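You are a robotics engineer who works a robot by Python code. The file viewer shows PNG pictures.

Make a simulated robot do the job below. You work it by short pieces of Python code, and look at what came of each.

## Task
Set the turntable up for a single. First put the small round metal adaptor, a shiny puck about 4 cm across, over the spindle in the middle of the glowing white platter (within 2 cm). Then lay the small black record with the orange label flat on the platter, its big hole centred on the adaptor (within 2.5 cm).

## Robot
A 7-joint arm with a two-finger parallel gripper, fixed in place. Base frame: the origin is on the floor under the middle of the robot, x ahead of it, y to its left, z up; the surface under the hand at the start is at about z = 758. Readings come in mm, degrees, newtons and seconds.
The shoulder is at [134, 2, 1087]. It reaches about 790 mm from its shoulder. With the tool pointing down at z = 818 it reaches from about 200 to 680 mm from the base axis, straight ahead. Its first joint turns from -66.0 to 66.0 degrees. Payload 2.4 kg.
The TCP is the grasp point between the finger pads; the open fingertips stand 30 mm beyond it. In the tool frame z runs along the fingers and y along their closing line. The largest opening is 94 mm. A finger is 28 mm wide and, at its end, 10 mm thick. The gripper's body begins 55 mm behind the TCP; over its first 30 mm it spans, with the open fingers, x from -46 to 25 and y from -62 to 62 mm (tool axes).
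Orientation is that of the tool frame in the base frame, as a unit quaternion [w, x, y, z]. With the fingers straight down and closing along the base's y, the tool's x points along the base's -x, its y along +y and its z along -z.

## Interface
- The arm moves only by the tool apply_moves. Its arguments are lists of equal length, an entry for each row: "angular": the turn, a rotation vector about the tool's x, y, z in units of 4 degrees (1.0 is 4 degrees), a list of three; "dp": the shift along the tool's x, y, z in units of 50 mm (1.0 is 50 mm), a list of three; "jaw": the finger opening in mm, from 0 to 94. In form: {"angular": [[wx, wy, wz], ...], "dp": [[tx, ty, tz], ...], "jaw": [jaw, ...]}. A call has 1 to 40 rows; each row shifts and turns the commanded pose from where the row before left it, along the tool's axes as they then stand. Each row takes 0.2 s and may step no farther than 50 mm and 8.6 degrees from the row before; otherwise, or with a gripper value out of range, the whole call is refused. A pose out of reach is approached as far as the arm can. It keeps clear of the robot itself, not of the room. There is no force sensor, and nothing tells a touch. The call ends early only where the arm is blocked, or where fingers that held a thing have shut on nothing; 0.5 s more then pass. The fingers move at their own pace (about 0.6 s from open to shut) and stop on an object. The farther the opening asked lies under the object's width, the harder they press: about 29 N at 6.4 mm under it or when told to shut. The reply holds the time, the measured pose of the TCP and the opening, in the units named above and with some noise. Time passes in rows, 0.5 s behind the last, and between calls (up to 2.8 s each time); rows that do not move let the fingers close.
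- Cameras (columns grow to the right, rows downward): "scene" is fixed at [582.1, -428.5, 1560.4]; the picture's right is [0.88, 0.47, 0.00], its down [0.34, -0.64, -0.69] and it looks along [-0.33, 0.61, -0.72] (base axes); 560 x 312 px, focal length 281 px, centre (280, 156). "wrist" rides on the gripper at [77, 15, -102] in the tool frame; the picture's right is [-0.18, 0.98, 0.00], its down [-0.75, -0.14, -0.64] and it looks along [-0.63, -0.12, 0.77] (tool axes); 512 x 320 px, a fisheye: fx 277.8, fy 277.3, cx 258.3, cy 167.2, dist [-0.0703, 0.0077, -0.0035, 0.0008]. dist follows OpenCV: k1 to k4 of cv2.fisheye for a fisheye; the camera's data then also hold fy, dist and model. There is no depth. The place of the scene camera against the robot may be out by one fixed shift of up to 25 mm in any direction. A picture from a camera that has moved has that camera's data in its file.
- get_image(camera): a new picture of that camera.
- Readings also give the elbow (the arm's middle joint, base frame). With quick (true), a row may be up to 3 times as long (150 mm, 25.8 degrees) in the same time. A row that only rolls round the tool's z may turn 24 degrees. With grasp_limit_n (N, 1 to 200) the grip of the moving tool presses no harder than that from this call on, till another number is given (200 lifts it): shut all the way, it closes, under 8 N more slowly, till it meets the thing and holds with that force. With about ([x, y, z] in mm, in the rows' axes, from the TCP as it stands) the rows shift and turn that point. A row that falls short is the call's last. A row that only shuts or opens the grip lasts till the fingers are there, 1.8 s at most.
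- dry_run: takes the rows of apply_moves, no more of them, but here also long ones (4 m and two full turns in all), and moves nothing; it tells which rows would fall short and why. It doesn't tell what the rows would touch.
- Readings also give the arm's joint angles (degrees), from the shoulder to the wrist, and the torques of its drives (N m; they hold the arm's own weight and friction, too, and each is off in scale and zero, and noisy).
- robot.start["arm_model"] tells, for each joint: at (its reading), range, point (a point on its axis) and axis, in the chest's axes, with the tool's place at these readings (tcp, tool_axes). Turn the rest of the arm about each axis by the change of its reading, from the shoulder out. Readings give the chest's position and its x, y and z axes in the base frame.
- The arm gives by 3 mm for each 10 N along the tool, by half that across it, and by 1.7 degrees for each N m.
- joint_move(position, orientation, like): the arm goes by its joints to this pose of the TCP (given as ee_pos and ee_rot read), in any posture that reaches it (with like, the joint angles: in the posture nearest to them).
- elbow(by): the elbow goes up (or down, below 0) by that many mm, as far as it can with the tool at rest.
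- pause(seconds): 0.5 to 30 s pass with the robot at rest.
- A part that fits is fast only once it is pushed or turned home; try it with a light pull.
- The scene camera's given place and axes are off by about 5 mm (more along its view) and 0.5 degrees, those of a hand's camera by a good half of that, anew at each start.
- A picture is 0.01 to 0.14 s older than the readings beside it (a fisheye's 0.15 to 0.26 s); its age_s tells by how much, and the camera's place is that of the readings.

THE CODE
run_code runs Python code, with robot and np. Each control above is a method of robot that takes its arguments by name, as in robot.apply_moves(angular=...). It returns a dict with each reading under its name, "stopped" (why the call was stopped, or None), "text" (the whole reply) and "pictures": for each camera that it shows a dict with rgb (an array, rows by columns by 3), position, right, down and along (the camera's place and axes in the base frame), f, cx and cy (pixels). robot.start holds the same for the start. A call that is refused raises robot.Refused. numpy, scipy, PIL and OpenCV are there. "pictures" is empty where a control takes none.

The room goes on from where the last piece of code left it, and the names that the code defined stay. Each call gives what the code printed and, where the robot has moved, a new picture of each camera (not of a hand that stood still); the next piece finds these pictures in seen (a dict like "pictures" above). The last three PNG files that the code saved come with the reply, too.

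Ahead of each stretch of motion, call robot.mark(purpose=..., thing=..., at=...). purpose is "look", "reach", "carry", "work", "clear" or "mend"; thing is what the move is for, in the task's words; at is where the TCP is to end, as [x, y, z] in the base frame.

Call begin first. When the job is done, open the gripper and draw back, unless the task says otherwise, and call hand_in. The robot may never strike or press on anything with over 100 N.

Request:
begin()

```text
The code runs in /workdir/runs/start0.
time: 0.0
ee_pos: [220.4, 243.6, 1197.7]
ee_rot: [0.0, 0.001, 1.0, 0.0]
width: 94.1
joint angles: [-0.9, -69.3, -7.8, 107.0, 0.0, 80.9, 70.2]
joint torques: [0.08, -0.02, -4.96, -5.71, 0.04, 0.01, 0.05]
elbow: [129.2, -10.7, 1412.6]
chest position: [0.2, 0.5, 1119.6]
chest axes: [[1.0, -0.0002, 0.0], [0.0002, 1.0, 0.0], [0.0, 0.0, 1.0]]
at 0 s; pictures: scene, wrist
```

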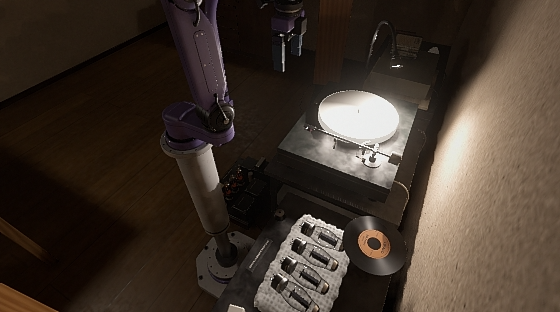

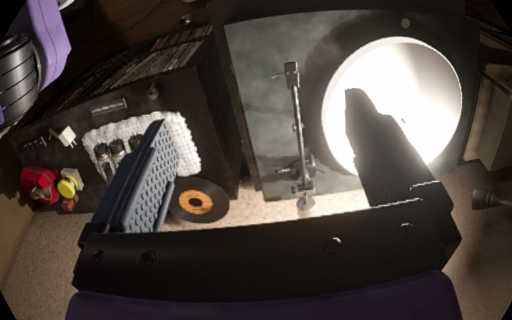

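```python
from PIL import Image
import cv2
s=robot.start
print({k:v for k,v in s.items() if k not in('pictures',)})
for k,p in s['pictures'].items():
    print(k,{a:b for a,b in p.items() if a!='rgb'})
    im=Image.fromarray(p['rgb']); im.resize((im.width*3,im.height*3),Image.LANCZOS).save(k+'.png')
```

```text
{'stopped': None, 'text': 'time: 0.0\nee_pos: [220.4, 243.6, 1197.7]\nee_rot: [0.0, 0.001, 1.0, 0.0]\nwidth: 94.1\njoint angles: [-0.9, -69.3, -7.8, 107.0, 0.0, 80.9, 70.2]\njoint torques: [0.08, -0.02, -4.96, -5.71, 0.04, 0.01, 0.05]\nelbow: [129.2, -10.7, 1412.6]\nchest position: [0.2, 0.5, 1119.6]\nchest axes: [[1.0, -0.0002, 0.0], [0.0002, 1.0, 0.0], [0.0, 0.0, 1.0]]', 'time': 0.0, 'ee_pos': [220.4, 243.6, 1197.7], 'ee_rot': [0.0, 0.001, 1.0, 0.0], 'width': 94.1, 'joint angles': [-0.9, -69.3, -7.8, 107.0, 0.0, 80.9, 70.2], 'joint torques': [0.08, -0.02, -4.96, -5.71, 0.04, 0.01, 0.05], 'elbow': [129.2, -10.7, 1412.6], 'chest position': [0.2, 0.5, 1119.6], 'chest axes': [[1.0, -0.0002, 0.0], [0.0002, 1.0, 0.0], [0.0, 0.0, 1.0]], 'arm_model': {'at': [-0.93, -69.26, -7.85, 106.99, -0.01, 80.86, 70.2], 'range': [[-64.0, 64.0], [-129.0, 129.0], [-84.0, 118.0], [2.0, 147.0], [-164.0, 164.0], [-115.0, 115.0], [-172.0, 172.0]], 'point': [[0.0, 0.0, -113.0], [134.0, 2.2, -33.0], [134.0, 2.2, 0.0], [129.4, -10.5, 292.1], [159.6, 73.3, 304.6], [220.8, 243.1, 275.6], [220.8, 243.1, 212.6]], 'axis': [[0.0, 0.0, -1.0], [0.0, 0.0, -1.0], [-0.9408, 0.3389, 0.0], [-0.9408, 0.3389, 0.0], [0.3346, 0.9289, -0.1588], [-0.9408, 0.3389, -0.0001], [0.0001, 0.0, -1.0]], 'slides': [False, False, False, False, False, False, False], 'tcp': [220.8, 243.1, 77.6], 'tool_axes': [[-1.0, 0.0001, -0.0001], [0.0001, 1.0, 0.0], [0.0001, 0.0, -1.0]]}}
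scene {'position': array([ 582.1, -428.5, 1560.4]), 'right': array([0.8806, 0.4739, 0.    ]), 'down': array([ 0.3419, -0.6353, -0.6925]), 'along': array([-0.3282,  0.6098, -0.7214]), 'f': 281.4, 'cx': 280.0, 'cy': 156.0, 'age_s': 0.028}
wrist {'position': array([ 143.6,  258.1, 1299. ]), 'right': array([1.858e-01, 9.825e-01, 1.000e-04]), 'down': array([ 0.7531, -0.1425,  0.6423]), 'along': array([ 0.6311, -0.1193, -0.7664]), 'f': 277.8, 'cx': 258.3, 'cy': 167.2, 'fy': 277.3, 'dist': array([-0.0703,  0.0077, -0.0035,  0.0008]), 'model': 'fisheye', 'age_s': 0.185}
at 0 s; pictures: scene.png, wrist.png
```

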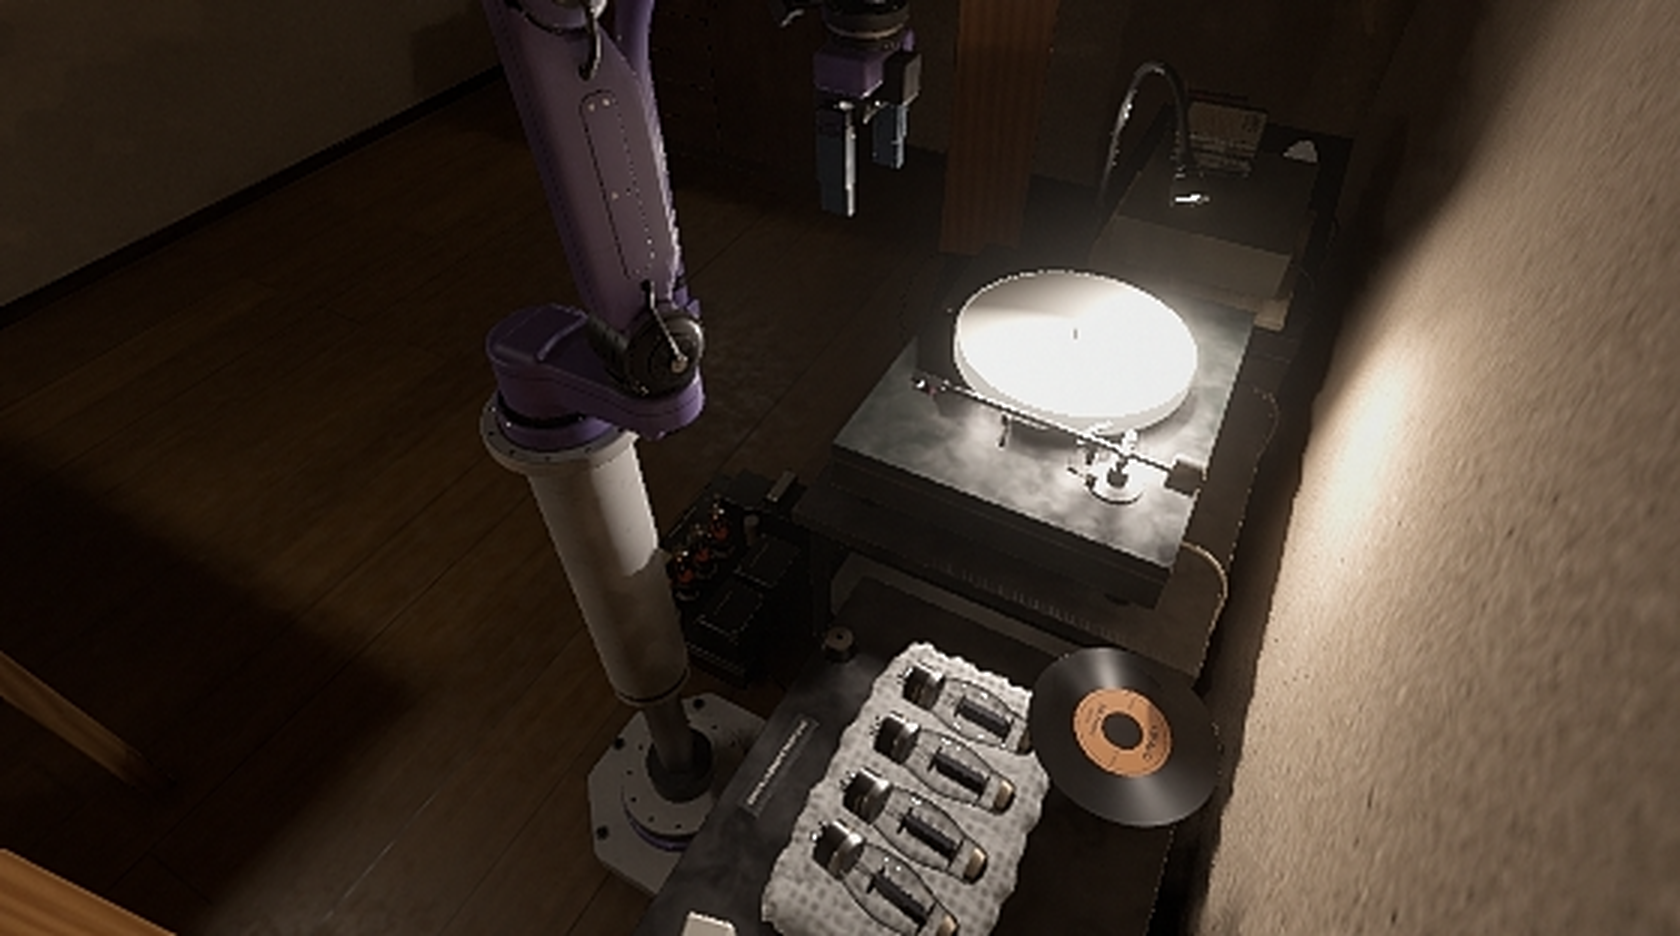

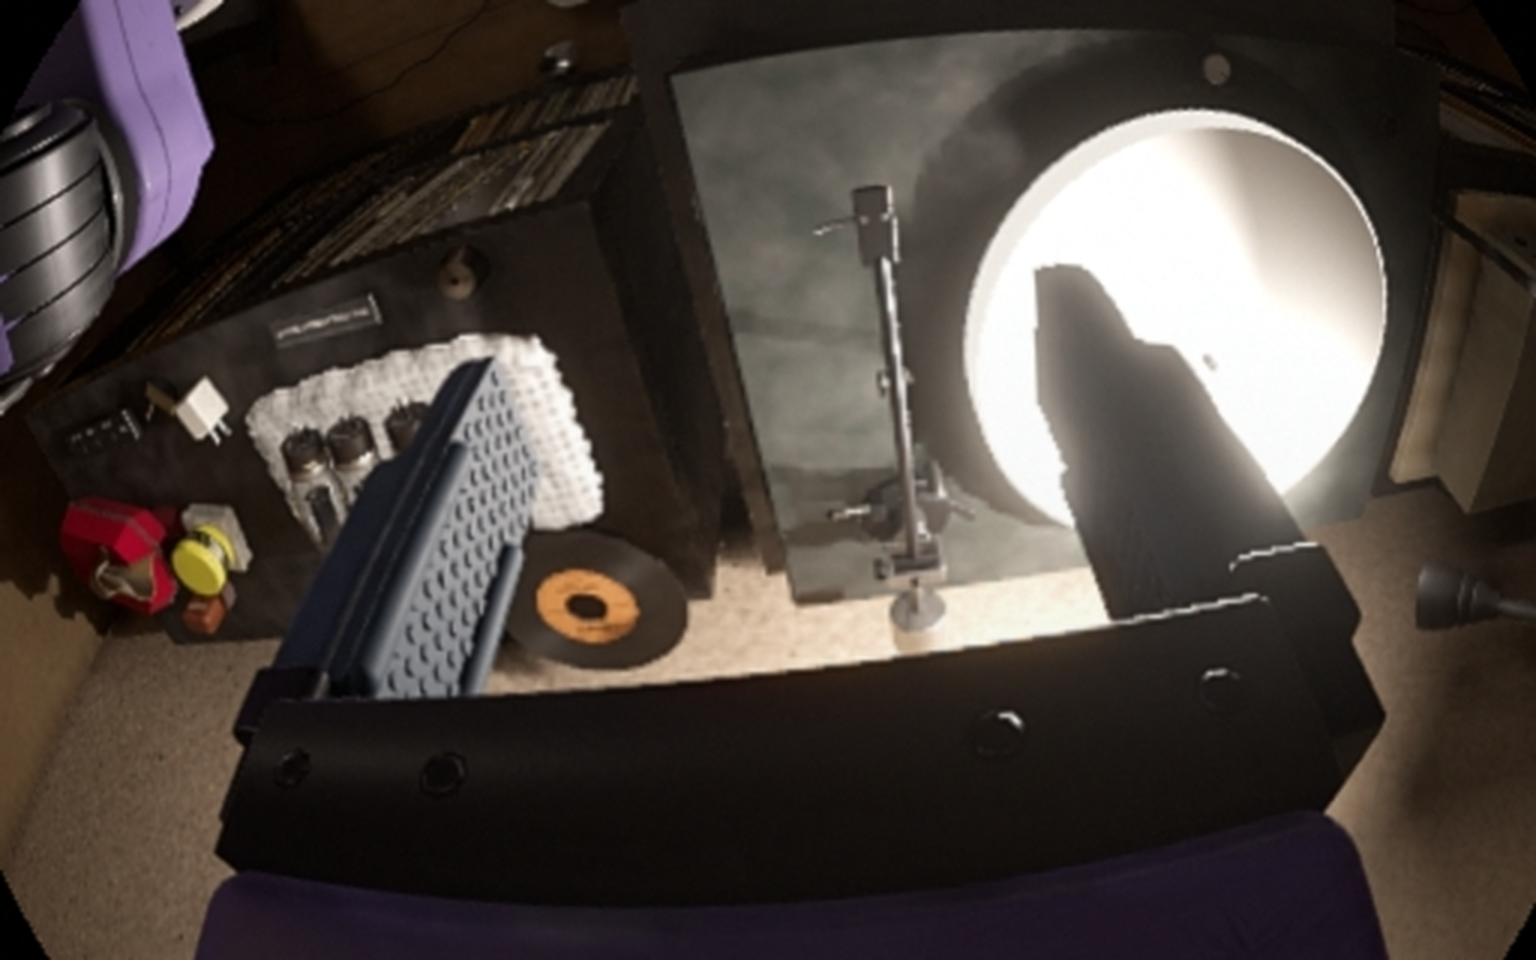

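```python
from scipy.spatial.transform import Rotation as Rot
def ray(p,u,v):
    if p.get('model')=='fisheye':
        K=np.array([[p['f'],0,p['cx']],[0,p['fy'],p['cy']],[0,0,1.]])
        x,y=cv2.fisheye.undistortPoints(np.array([[[u,v]]],float),K,np.array(p['dist'],float))[0,0]
    else:
        x,y=(u-p['cx'])/p['f'],(v-p['cy'])/p['f']
    d=x*np.array(p['right'])+y*np.array(p['down'])+np.array(p['along'])
    return np.array(p['position'],float),d/np.linalg.norm(d)
def proj(p,P):
    P=np.atleast_2d(np.array(P,float))-np.array(p['position'])
    c=np.stack([P@p['right'],P@p['down'],P@p['along']],1)
    if p.get('model')=='fisheye':
        r=np.hypot(c[:,0],c[:,1]);th=np.arctan2(r,c[:,2]);k=p['dist']
        td=th*(1+k[0]*th**2+k[1]*th**4+k[2]*th**6+k[3]*th**8)
        return np.stack([p['cx']+p['f']*td*c[:,0]/np.maximum(r,1e-9),p['cy']+p['fy']*td*c[:,1]/np.maximum(r,1e-9)],1)
    return np.stack([p['cx']+p['f']*c[:,0]/c[:,2],p['cy']+p['f']*c[:,1]/c[:,2]],1)
def onz(p,u,v,z):
    o,d=ray(p,u,v);return o+d*(z-o[2])/d[2]
def tri(*obs):
    A=np.zeros((3,3));b=np.zeros(3);R=[ray(*o) for o in obs]
    for o,d in R:
        M=np.eye(3)-np.outer(d,d);A+=M;b+=M@o
    P=np.linalg.solve(A,b)
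    return P.round(1),[round(float(np.linalg.norm(np.cross(P-o,d))),1) for o,d in R]
def crop(p,u0,v0,u1,v1,name,k=None,gam=1.0,pts=None,step=10):
    im=p['rgb'][v0:v1,u0:u1].astype(float)/255
    im=(np.clip(im,0,1)**gam*255).astype(np.uint8)
    k=k or max(1,int(1100/max(u1-u0,v1-v0)))
    im=cv2.resize(im,None,fx=k,fy=k,interpolation=cv2.INTER_CUBIC)
    for u in range((u0+step-1)//step*step,u1,step):
        x=int((u-u0+.5)*k);cv2.line(im,(x,0),(x,8),(0,255,0),1);cv2.putText(im,str(u),(x-12,20),0,0.4,(0,255,0),1)
    for v in range((v0+step-1)//step*step,v1,step):
        y=int((v-v0+.5)*k);cv2.line(im,(0,y),(8,y),(0,255,0),1);cv2.putText(im,str(v),(10,y+4),0,0.4,(0,255,0),1)
    if pts is not None:
        for u,v in pts: cv2.circle(im,(int((u-u0+.5)*k),int((v-v0+.5)*k)),2,(255,0,0),-1)
    Image.fromarray(im).save(name)
S0=s['pictures']['scene'];W0=s['pictures']['wrist']
def avg(cam,n=8):
    ps=[robot.get_image(camera=cam)['pictures'][cam] for i in range(n)]
    p=dict(ps[-1]);p['rgb']=np.mean([q['rgb'].astype(float) for q in ps],0)
    for k in('position','right','down','along'): p[k]=np.mean([q[k] for q in ps],0)
    return p
S0=avg('scene');W0=avg('wrist')
crop(S0,255,190,305,235,'a.png',gam=.55)
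crop(W0,130,68,180,113,'b.png',gam=.55)
crop(S0,320,195,430,300,'c.png',gam=.55)
```

```text
at 0 s; pictures: a.png, b.png, c.png
```

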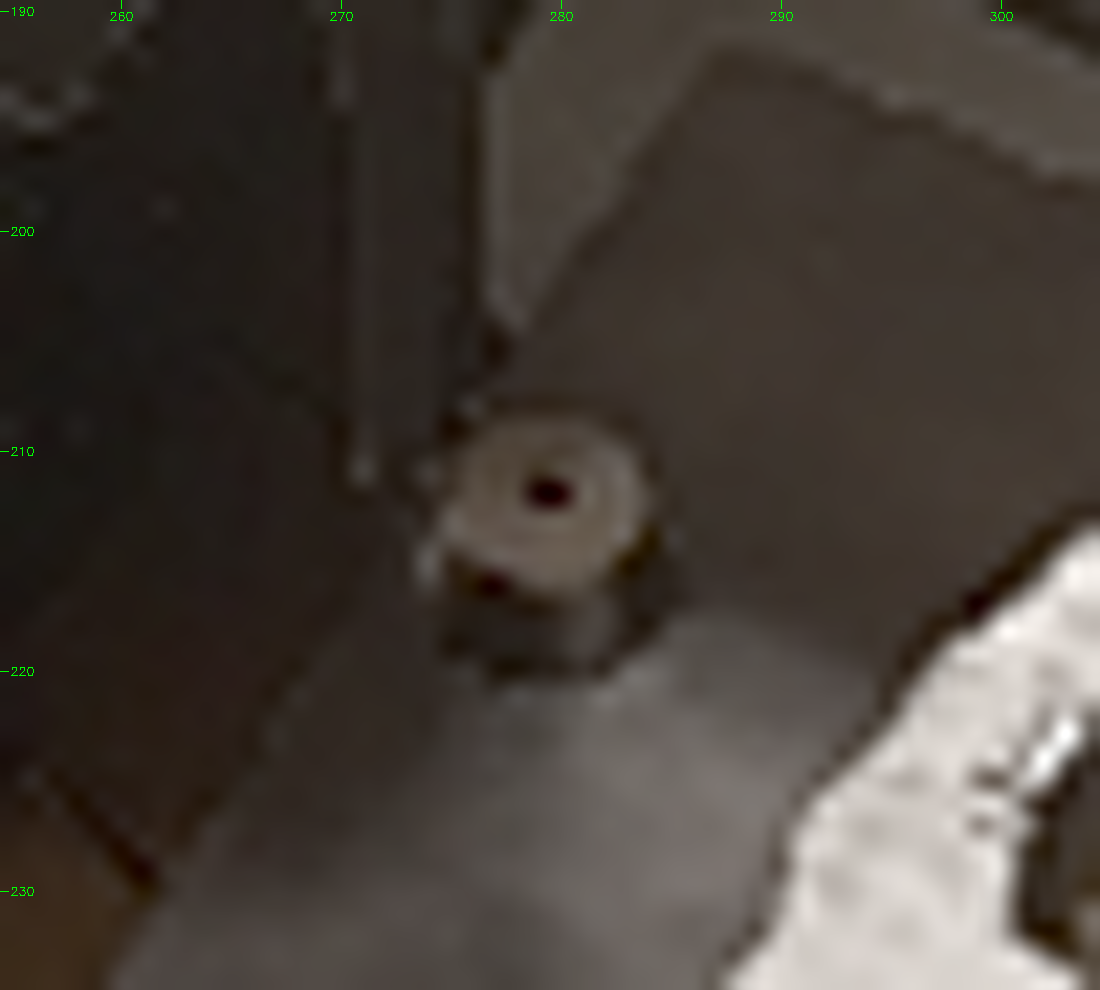

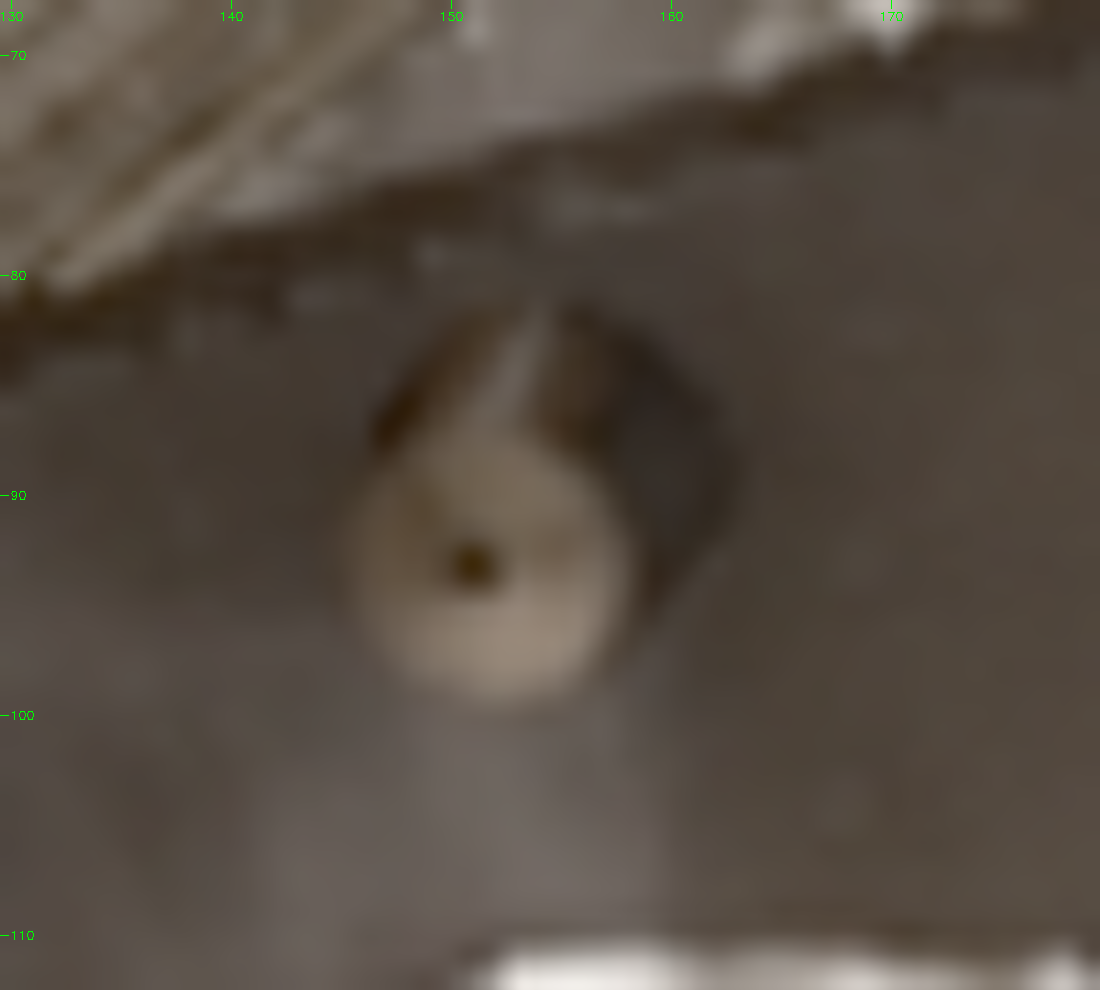

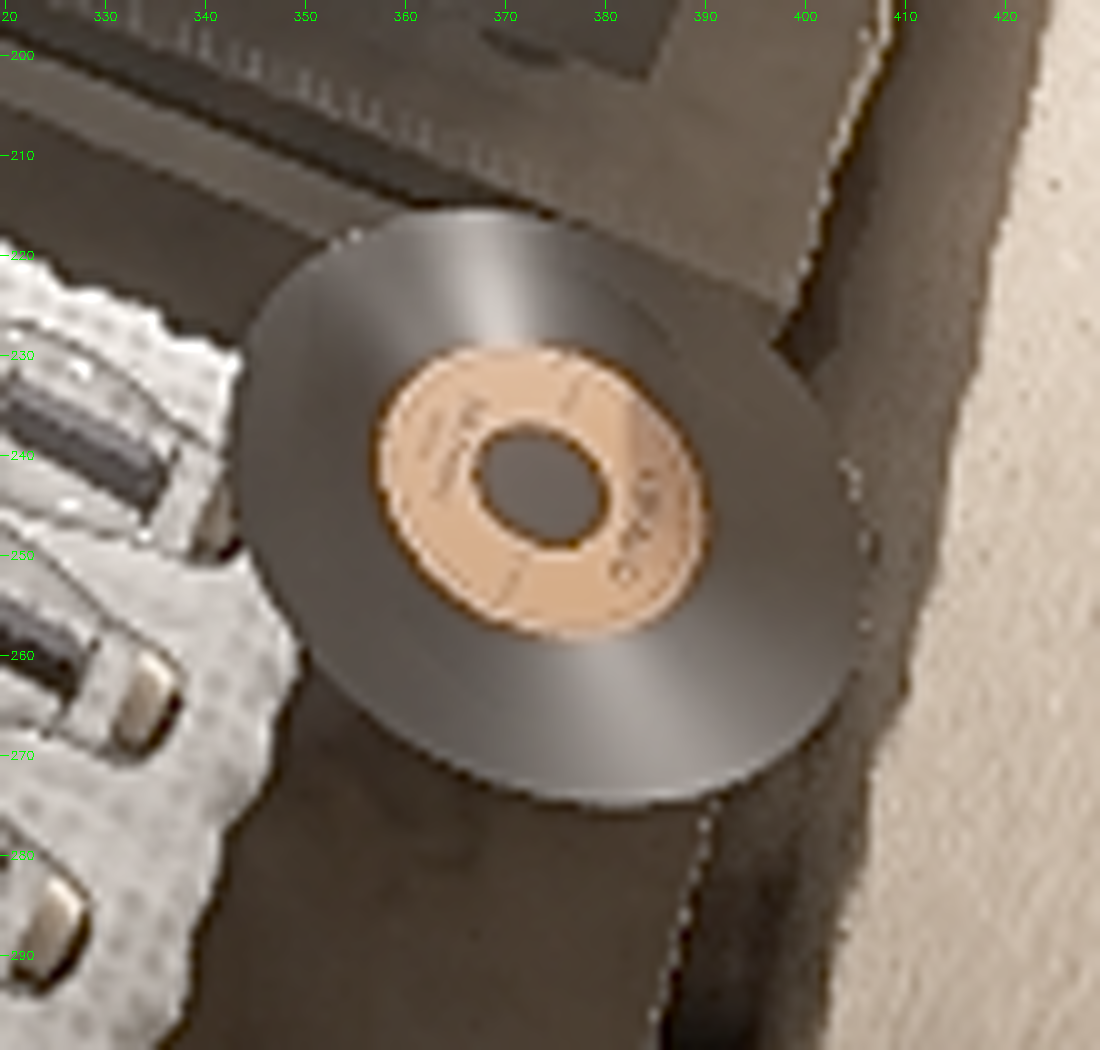

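```python
crop(W0,150,160,250,240,'a.png',gam=.55)
crop(W0,385,105,425,135,'b.png',gam=2,step=5)
crop(S0,340,95,380,125,'c.png',gam=2,step=5)
print('puck',tri((S0,279.4,211.9),(W0,151,93.2)))
print('rec',tri((S0,373.6,243),(W0,195.4,201.6)))
```

```text
puck (array([333.7,  -0.8, 785.8]), [14.2, 14.2])
rec (array([628.6,   9.7, 826.7]), [11.8, 11.8])
at 0 s; pictures: a.png, b.png, c.png
```

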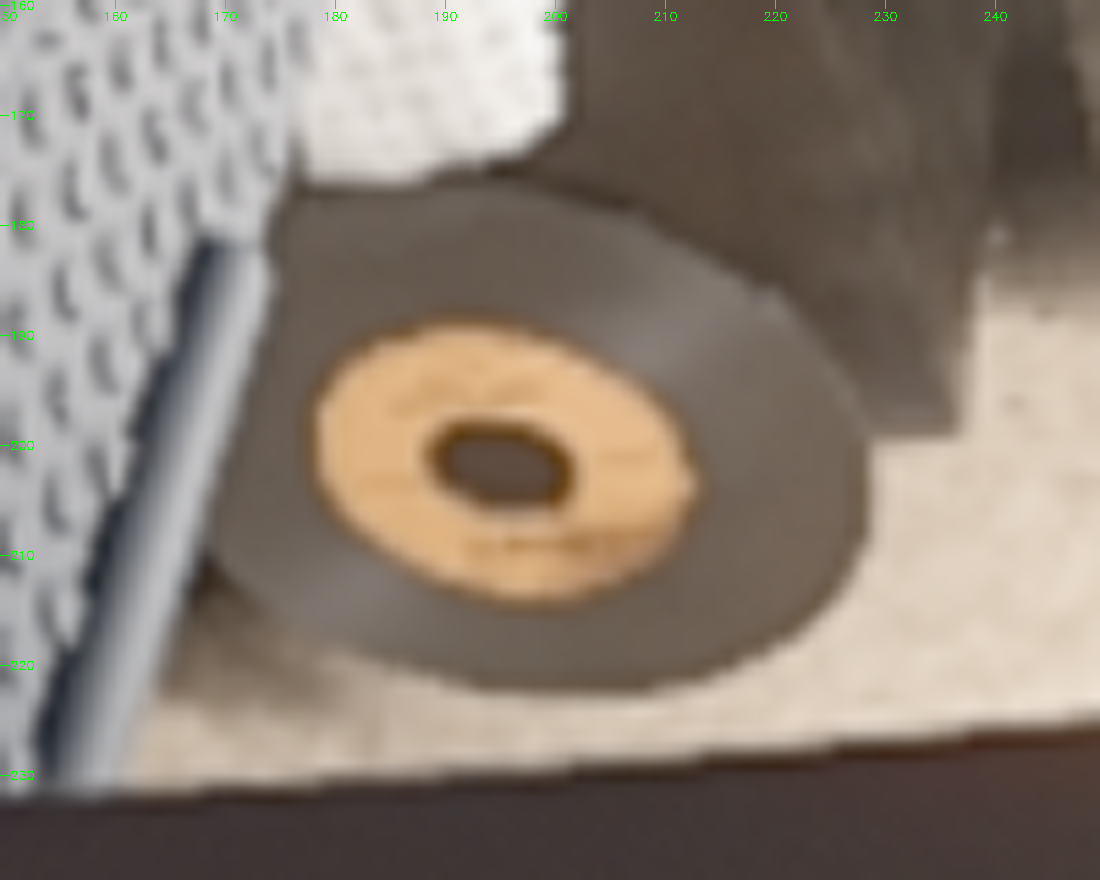

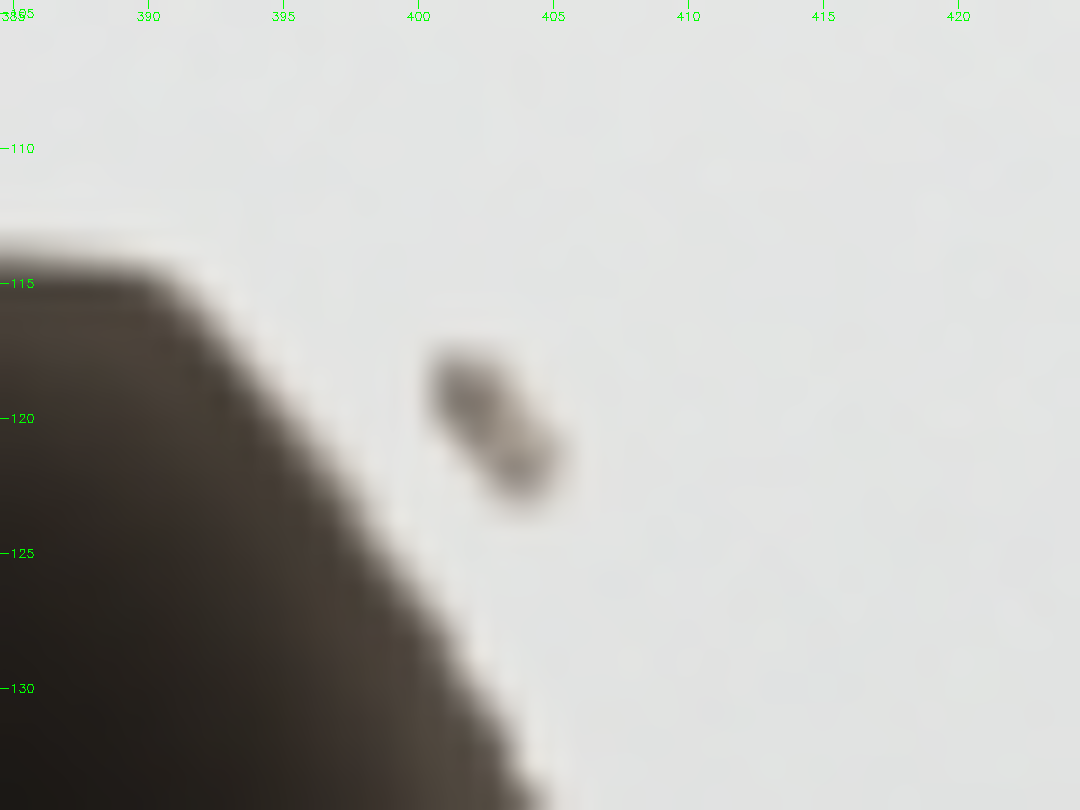

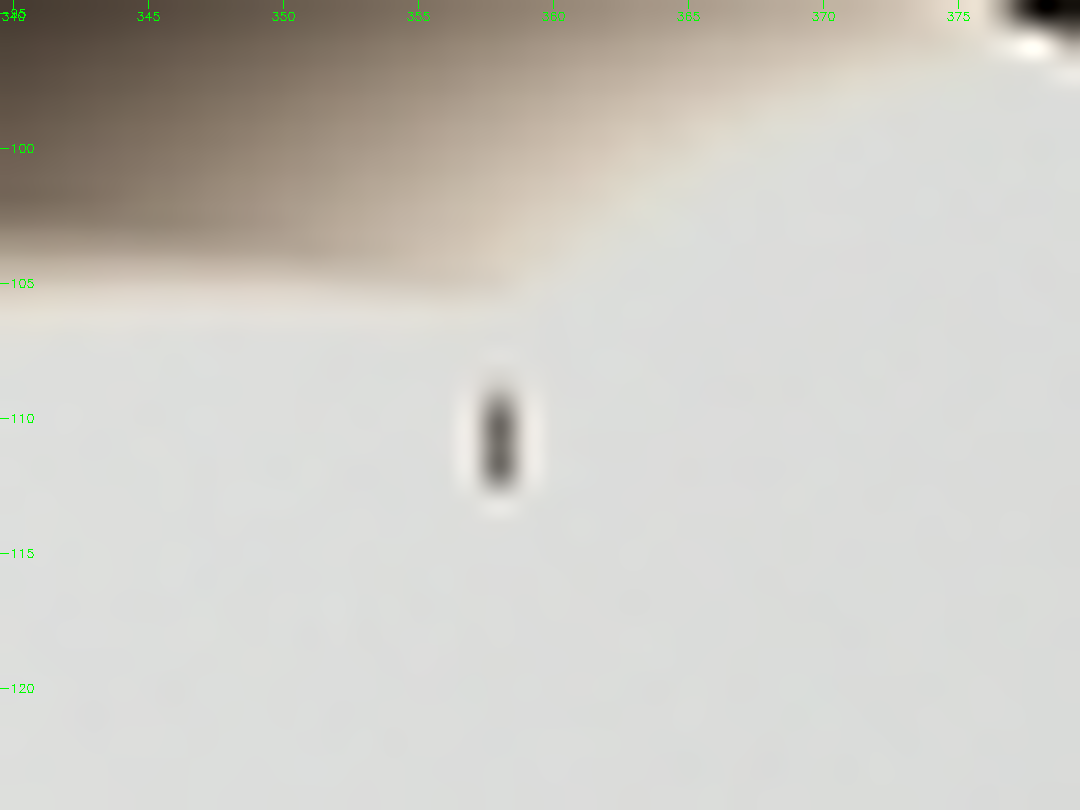

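```python
print('spindle',tri((S0,358,112),(W0,402,119)))
tcp=np.array(s['ee_pos'])
pts=[tcp+[x,y,-30] for x in(-14,14) for y in(-57,-47,47,57)]
crop(S0,250,0,330,85,'a.png',gam=.5,pts=proj(S0,pts))
crop(S0,200,0,480,312,'b.png',gam=.5,k=4,step=20)
crop(W0,0,0,512,320,'c.png',gam=.5,k=3,step=20)
```

```text
spindle (array([427. , 493.6, 880.5]), [6.9, 6.9])
at 0 s; pictures: a.png, b.png, c.png
```

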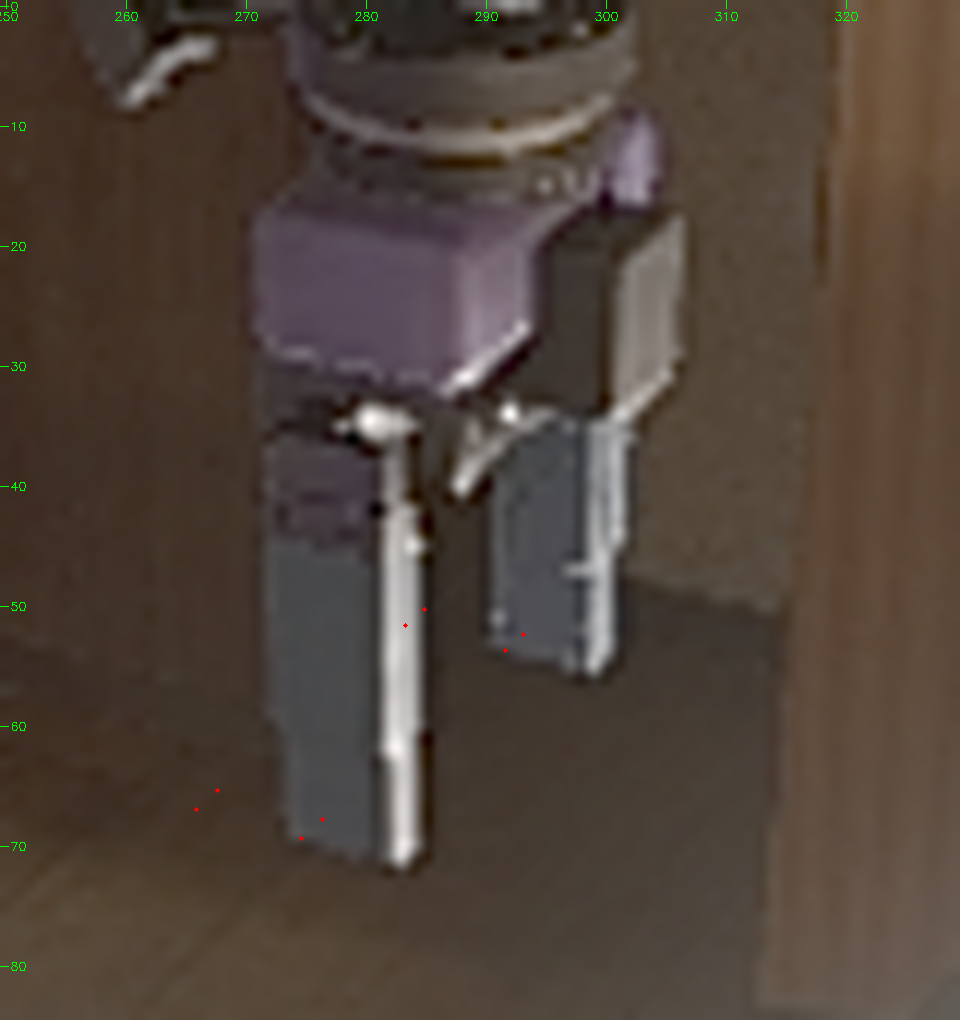

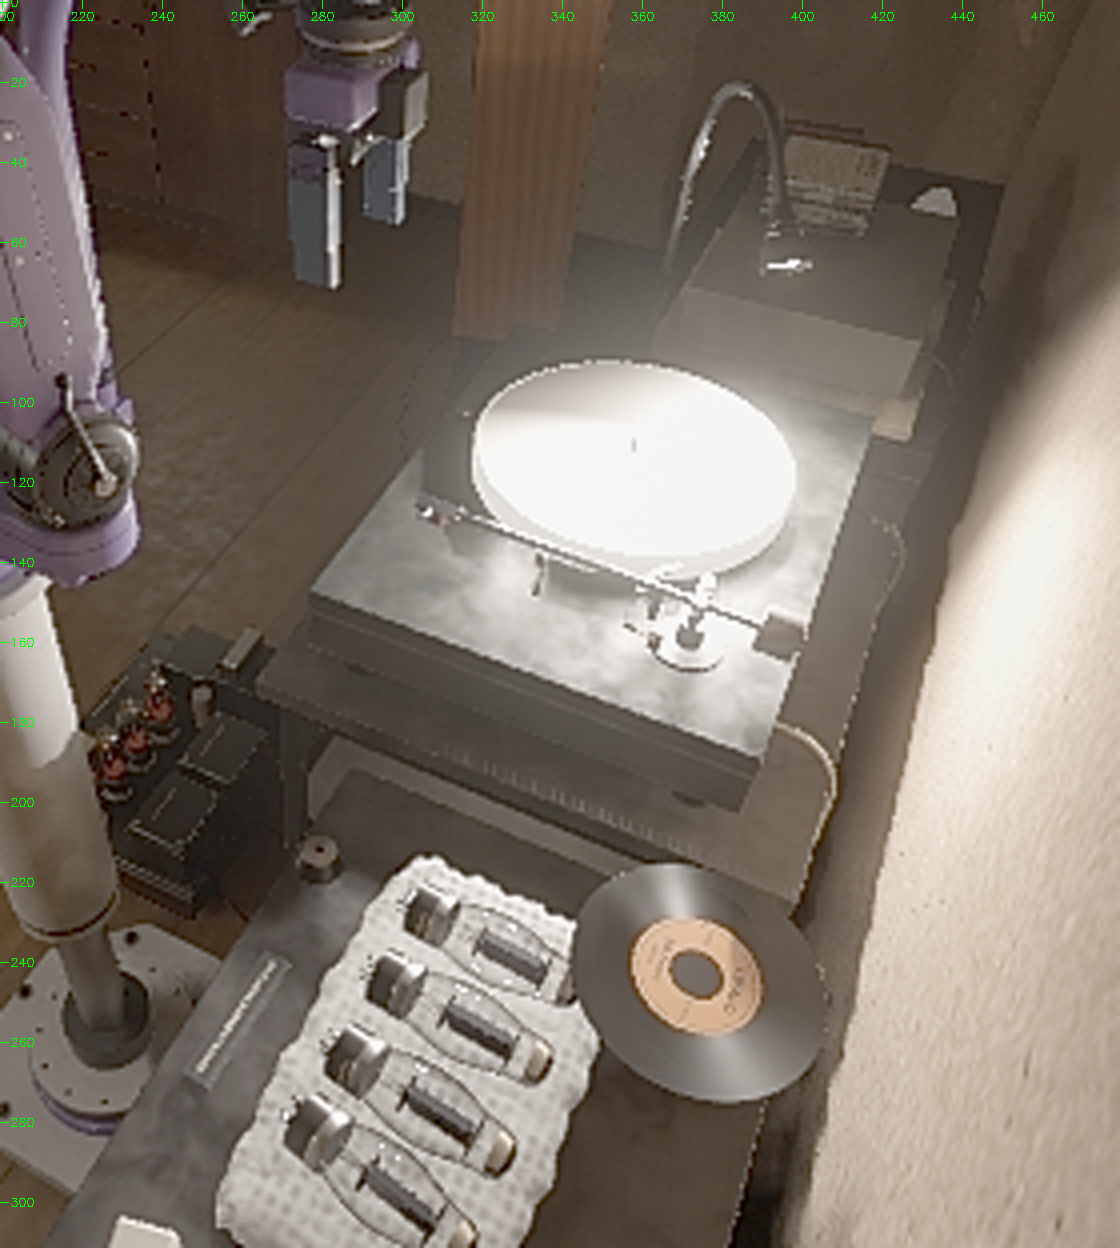

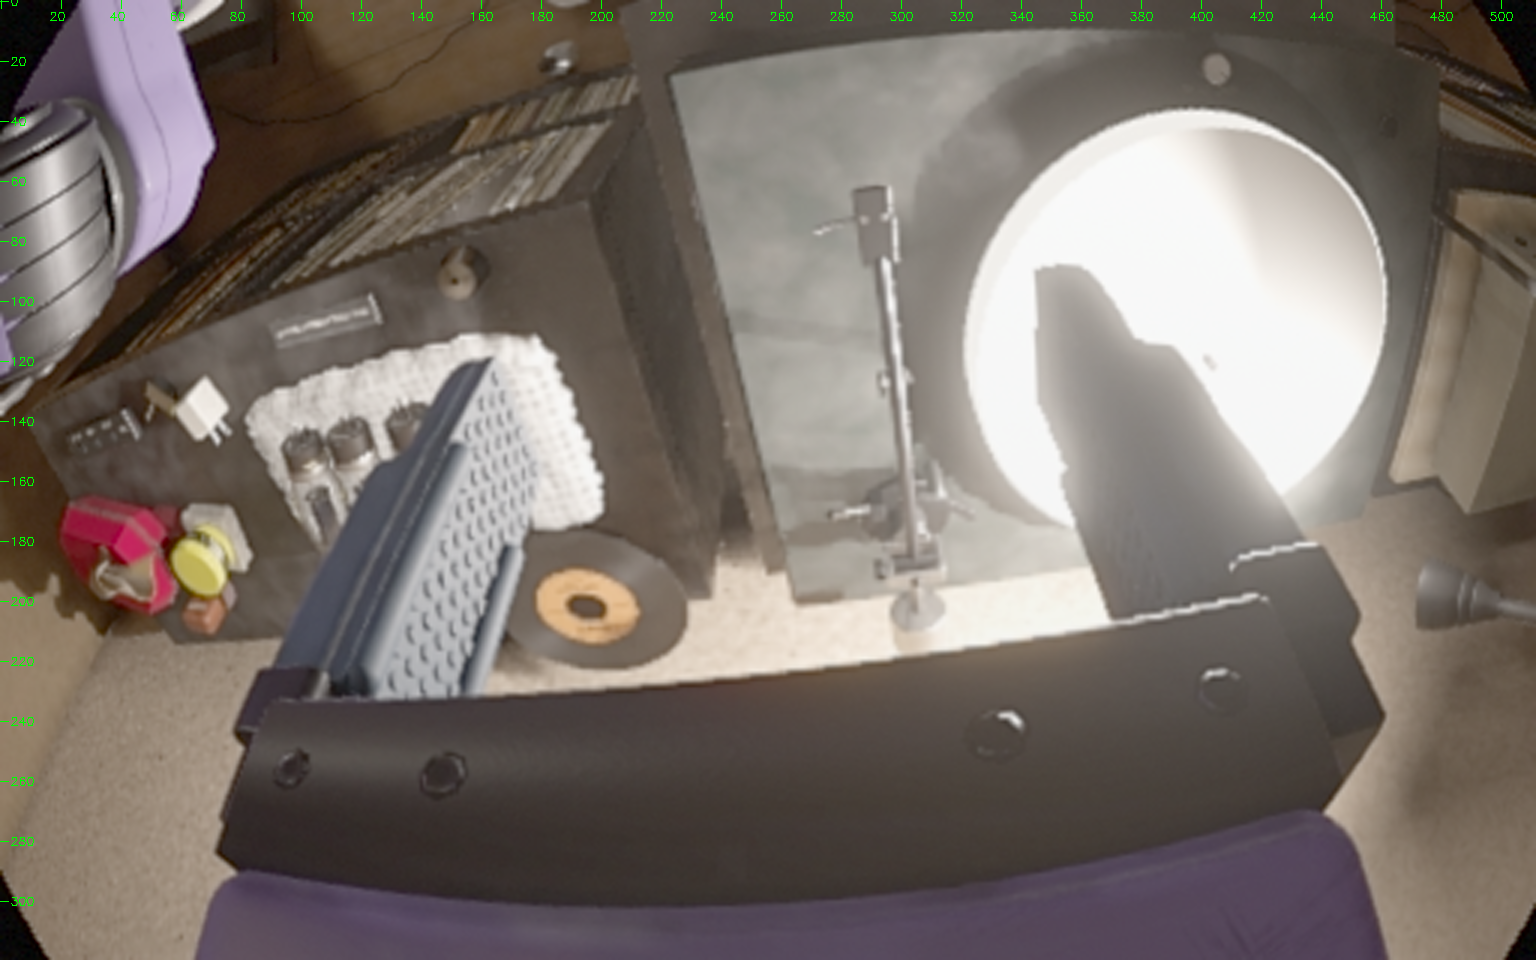

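```python
def Rof(q): return Rot.from_quat([q[1],q[2],q[3],q[0]]).as_matrix()
R0=Rof(s['ee_rot'])
pts=[tcp+R0@[x,y,z] for x in(-14,14) for y in(-47,47) for z in (30,0)]
print(proj(W0,pts).round(1))
crop(W0,110,100,210,230,'a.png',gam=.6,pts=proj(W0,pts))
crop(W0,320,70,440,210,'b.png',gam=.8,pts=proj(W0,pts))
crop(W0,180,0,340,220,'c.png',gam=.6)
```

```text
[[187.  155.4]
 [176.4 189.7]
 [342.4 131.9]
 [356.4 164.7]
 [171.4 116.8]
 [155.8 148.1]
 [340.9  88.5]
 [358.  116.3]]
at 0 s; pictures: a.png, b.png, c.png
```

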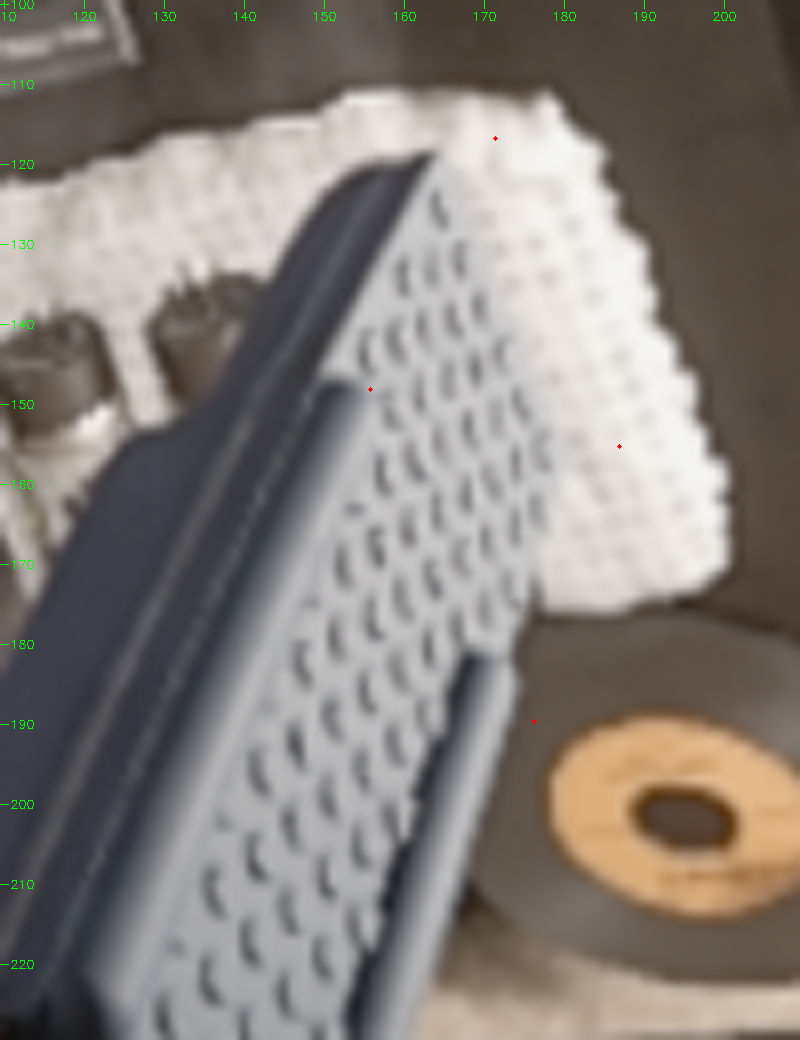

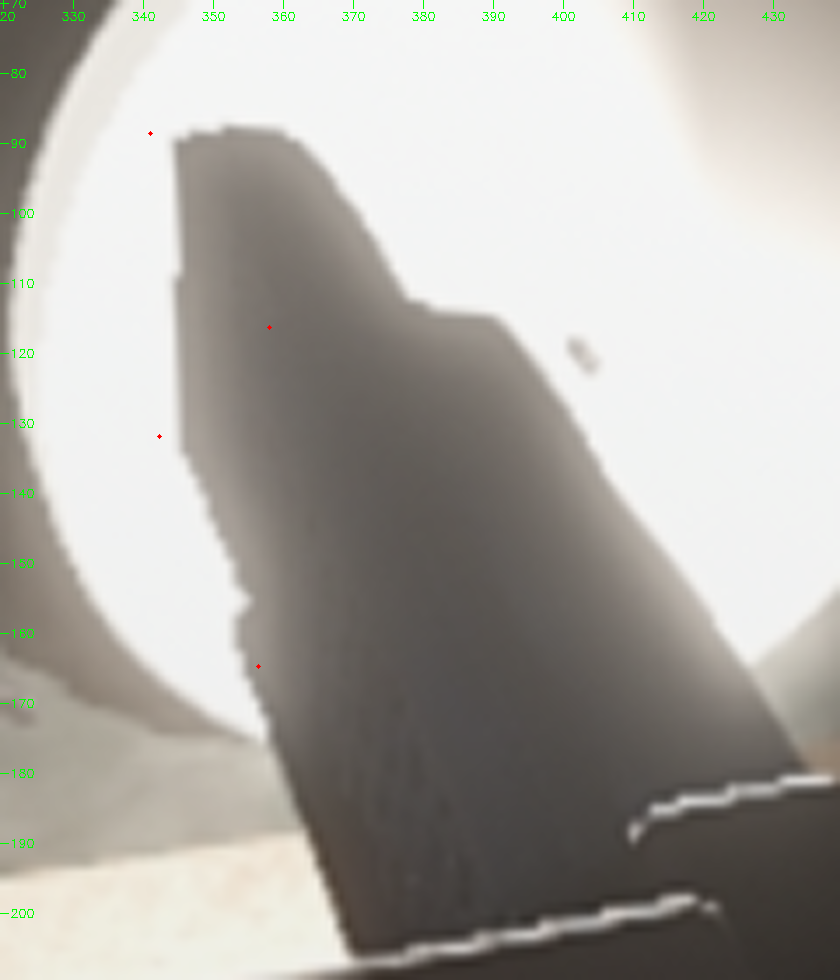

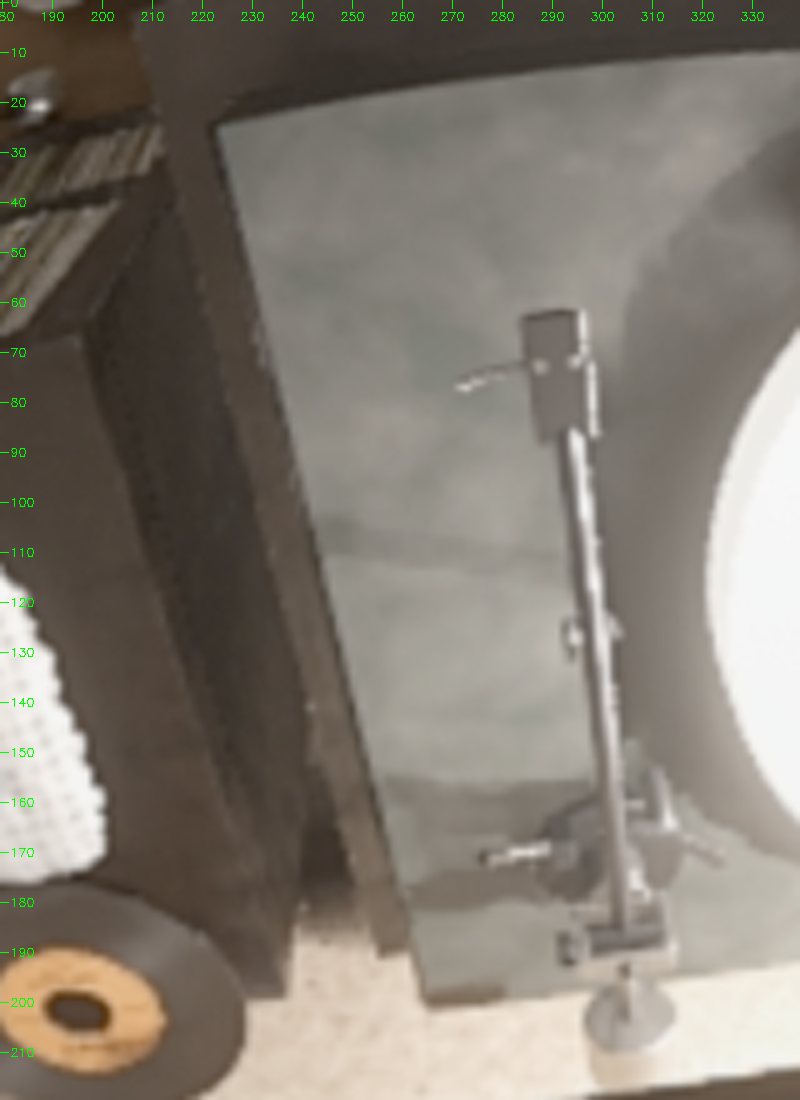

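```python
from scipy.optimize import least_squares
def corr(p,x):
    q=dict(p);A=np.array([p['right'],p['down'],p['along']]).T
    U,_,Vt=np.linalg.svd(A);A=U@Vt
    d=x[6:12] if p.get('model')=='fisheye' else x[0:6]
    q['position']=np.array(p['position'])+A@d[:3]
    A2=A@Rot.from_rotvec(np.radians(d[3:])).as_matrix()
    q['right'],q['down'],q['along']=A2.T
    return q
V={'S0':S0,'W0':W0}
OBS={'puck':[('S0',279.4,211.9),('W0',151,93.2)],
'rec':[('S0',373.6,243),('W0',195,201.9)],
'sp':[('S0',358.4,112),('W0',402,119)],
'pl1':[('S0',277.3,147),('W0',222.7,24.7)],
'pl2':[('S0',390,189),('W0',264.5,201.5)],
'cab':[('S0',287,191.3),('W0',195.5,66.5)]}
KN=[('S0',tcp+[14,-59,-30],282.4,71.6,.8),('S0',tcp+[-14,-59,-30],273.5,69.5,.8),('S0',tcp+[14,50,-30],298.3,55.7,.8),('S0',tcp+[-14,50,-30],290,53.7,.8),
('W0',tcp+R0@[14,-50,30],164.3,118.3,2),('W0',tcp+R0@[14,50,30],344.3,89.3,2),('W0',tcp+R0@[-14,50,30],345.3,133.5,2),('W0',tcp+R0@[-14,-50,30],180,157,2)]
def BA(verbose=True):
    names=list(OBS)
    x0=np.concatenate([np.zeros(12)]+[tri(*[(V[v],a,b) for v,a,b in OBS[n]])[0] for n in names])
    def f(x):
        C={k:corr(p,x) for k,p in V.items()}
        r=list(x[:12]/np.array([15,15,15,.5,.5,.5,3,3,3,.3,.3,.3]))
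        for i,n in enumerate(names):
            for v,a,b in OBS[n]: r+=list((proj(C[v],x[12+3*i:15+3*i])[0]-[a,b])/.6)
        for v,P,a,b,sg in KN: r+=list((proj(C[v],P)[0]-[a,b])/sg)
        return np.array(r)
    o=least_squares(f,x0);sd=np.sqrt(np.diag(np.linalg.inv(o.jac.T@o.jac)))
    P={n:o.x[12+3*i:15+3*i] for i,n in enumerate(names)}
    if verbose:
        print('cal',o.x[:12].round(2),sd[:12].round(2));print('res',o.fun[12:].round(1))
        for i,n in enumerate(names):print(n,P[n].round(1),sd[12+3*i:15+3*i].round(1))
    return o.x[:12],P
np.set_printoptions(suppress=True,linewidth=160)
X,PT=BA()
cS=corr(S0,X);cW=corr(W0,X)
for uv in[(343,238),(407,250),(366,215.3),(381,275)]:print('rim',onz(cS,*uv,PT['rec'][2])-PT['rec'])
for uv in[(318.5,110),(398.5,118),(352,90)]:print('platter',onz(cS,*uv,PT['sp'][2])-PT['sp'])
print('lamp',tri((cS,396,66),(cW,474,199)))
print('head',tri((cS,308,126),(cW,290,70)),'cw',tri((cS,395,157),(cW,305,203)))
```

```text
cal [-18.47   0.06  -9.73   0.2   -0.35   0.51   0.99  -1.01   0.33  -0.13   0.16  -0.06] [ 5.49  6.58 11.09  0.39  0.35  0.29  0.98  0.93  1.46  0.27  0.27  0.25]
res [-0.1  0.   0.1  0.1  0.1 -0.1 -0.1 -0.1  0.1 -0.1 -0.  -0.  -0.6  0.1  0.2  0.2 -0.4  0.3  0.3  0.3  0.4 -0.  -0.2 -0.2 -0.5  0.3 -0.4  0.1  0.8 -0.4  0.7
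 -0.3 -0.1  0.3 -0.  -0.1 -0.1 -0.6  0.1  0. ]
puck [322.5  -4.8 786.9] [2.9 3.7 6.3]
rec [617.7   6.7 826.6] [6.  3.9 6.3]
sp [413.4 483.7 891.2] [3.7 4.3 5.8]
pl1 [208.5 191.1 859.6] [1.9 1.8 5.3]
pl2 [611.5 187.6 860.2] [5.8 2.7 5.7]
cab [298.1  99.3 759.3] [2.7 2.8 6.7]
rim [-81.04434988 -25.69076196   0.        ]
rim [86.41389135 22.21598978  0.        ]
rim [-44.55854223  78.00944283   0.        ]
rim [ 40.54239957 -79.03592424   0.        ]
platter [-143.64988005  -59.98081335    0.        ]
platter [146.53075763  33.34710112   0.        ]
platter [-71.047865   137.56243303   0.        ]
lamp (array([ 489.5,  590.6, 1054.6]), [1.2, 1.2])
head (array([285.6, 280.3, 921. ]), [1.2, 1.2]) cw (array([590.7, 281. , 904.8]), [4.7, 4.7])
at 0 s; pictures: none, as the robot has not moved
```

```python
from scipy.spatial.transform import Slerp
from scipy.interpolate import PchipInterpolator
RD=np.diag([-1.,1,-1])
def Rz(a): return Rot.from_euler('z',a,degrees=True).as_matrix()
ST={'p':tcp.copy(),'R':R0.copy(),'jaw':94.}
def rows_from(poses,jaws,p=None,R=None):
    p=ST['p'] if p is None else p;R=ST['R'] if R is None else R
    A=[];D=[]
    for P,Q in poses:
        D.append((R.T@(P-p)/50).tolist());A.append((np.degrees(Rot.from_matrix(R.T@Q).as_rotvec())/4).tolist());p,R=P,Q
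    return dict(angular=A,dp=D,jaw=[float(j) for j in jaws])
def plan(wps,v=40,w=7,nmin=3,p=None,R=None):
    p=ST['p'] if p is None else p;R=ST['R'] if R is None else R
    Ps=[p]+[np.array(a,float) for a,b in wps];Rs=[R]+[b for a,b in wps]
    L=[0]
    for i in range(1,len(Ps)):
        L.append(L[-1]+max(np.linalg.norm(Ps[i]-Ps[i-1])/v,np.degrees(Rot.from_matrix(Rs[i-1].T@Rs[i]).magnitude())/w,1e-3))
    fp=PchipInterpolator(L,np.array(Ps));fr=Slerp(L,Rot.from_matrix(np.array(Rs)))
    n=max(nmin,int(np.ceil(L[-1]))+2)
    while True:
        sp=np.minimum(1,np.minimum(np.arange(1,n+1),np.arange(n,0,-1))/3.)
        t=np.minimum(np.cumsum(sp)/sp.sum()*L[-1],L[-1])
        poses=[(fp(a),fr(a).as_matrix()) for a in t]
        r=rows_from(poses,[0]*n,p,R)
        if np.linalg.norm(r['dp'],axis=1).max()<.98 and np.linalg.norm(r['angular'],axis=1).max()<2.1: return poses
        n+=1
def show(r):
    R=Rof(r['ee_rot'])
    print('t',r['time'],'pos',r['ee_pos'],'err',(np.array(r['ee_pos'])-ST['p']).round(1),'roterr',np.degrees(Rot.from_matrix(R@ST['R'].T).as_rotvec()).round(2),'w',r['width'],'stop',r['stopped'])
    print(' q',r['joint angles'],'tau',r['joint torques'],'elbow',r['elbow'])
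def run(poses,jaw=None,**kw):
    global LAST
    jaws=[ST['jaw'] if jaw is None else jaw]*len(poses) if (jaw is None or np.isscalar(jaw)) else jaw
    r=robot.apply_moves(**rows_from(poses,jaws),**kw)
    ST.update(p=np.array(poses[-1][0]),R=poses[-1][1],jaw=jaws[-1]);LAST=r;show(r);return r
def go(wps,jaw=None,v=40,w=7,nmin=3,**kw): return run(plan(wps,v,w,nmin),jaw,**kw)
def dry(wps):
    r=robot.dry_run(**rows_from([(np.array(a,float),b) for a,b in wps],[ST['jaw']]*len(wps)));print(r['text']);return r
RA=Rz(55)@RD
for uv in[(300,216),(294,224),(290,231),(284,237),(305,213)]:print('towel',onz(cS,*uv,765).round())
dry([([300,30,1020],Rz(40)@RD),([322,-5,880],RA),([322,-5,797],RA),([322,-5,950],RA),([380,280,1030],RA),([413,484,1000],RA),([413,484,930],RA)])
```

```text
towel [383.  25. 765.]
towel [379. -10. 765.]
towel [379. -39. 765.]
towel [371. -66. 765.]
towel [393.  43. 765.]
every row is in reach
at 0 s; pictures: scene, wrist
```

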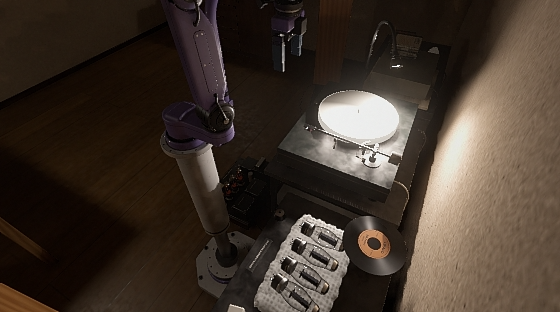

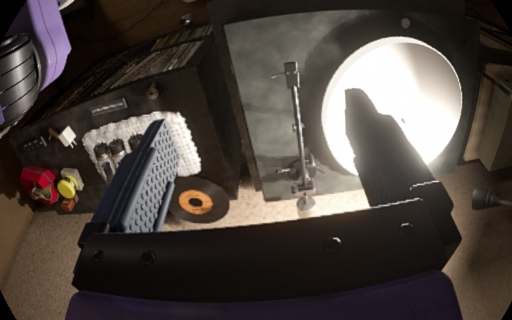

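```python
robot.mark(purpose='reach',thing='metal adaptor',at=[322,-5,797])
r=go([([305,50,1040],Rz(40)@RD),([322,-5,865],RA)],jaw=62)
W1=avg('wrist',6);S1=avg('scene',6)
crop(W1,0,0,512,320,'a.png',gam=.5,k=3,step=20,pts=proj(corr(W1,X),list(PT.values())))
```

```text
t 3.3 pos [324.1, -4.1, 864.1] err [ 2.1  0.9 -0.9] roterr [ 0.21 -0.15  0.03] w 61.9 stop None
 q [49.7, -71.9, 39.5, 135.4, -0.1, 4.8, -32.6] tau [0.03, 0.08, -8.79, -0.74, -0.12, 0.08, 0.08] elbow [278.5, -23.1, 1329.9]
at 3 s; pictures: scene, wrist, a.png
```

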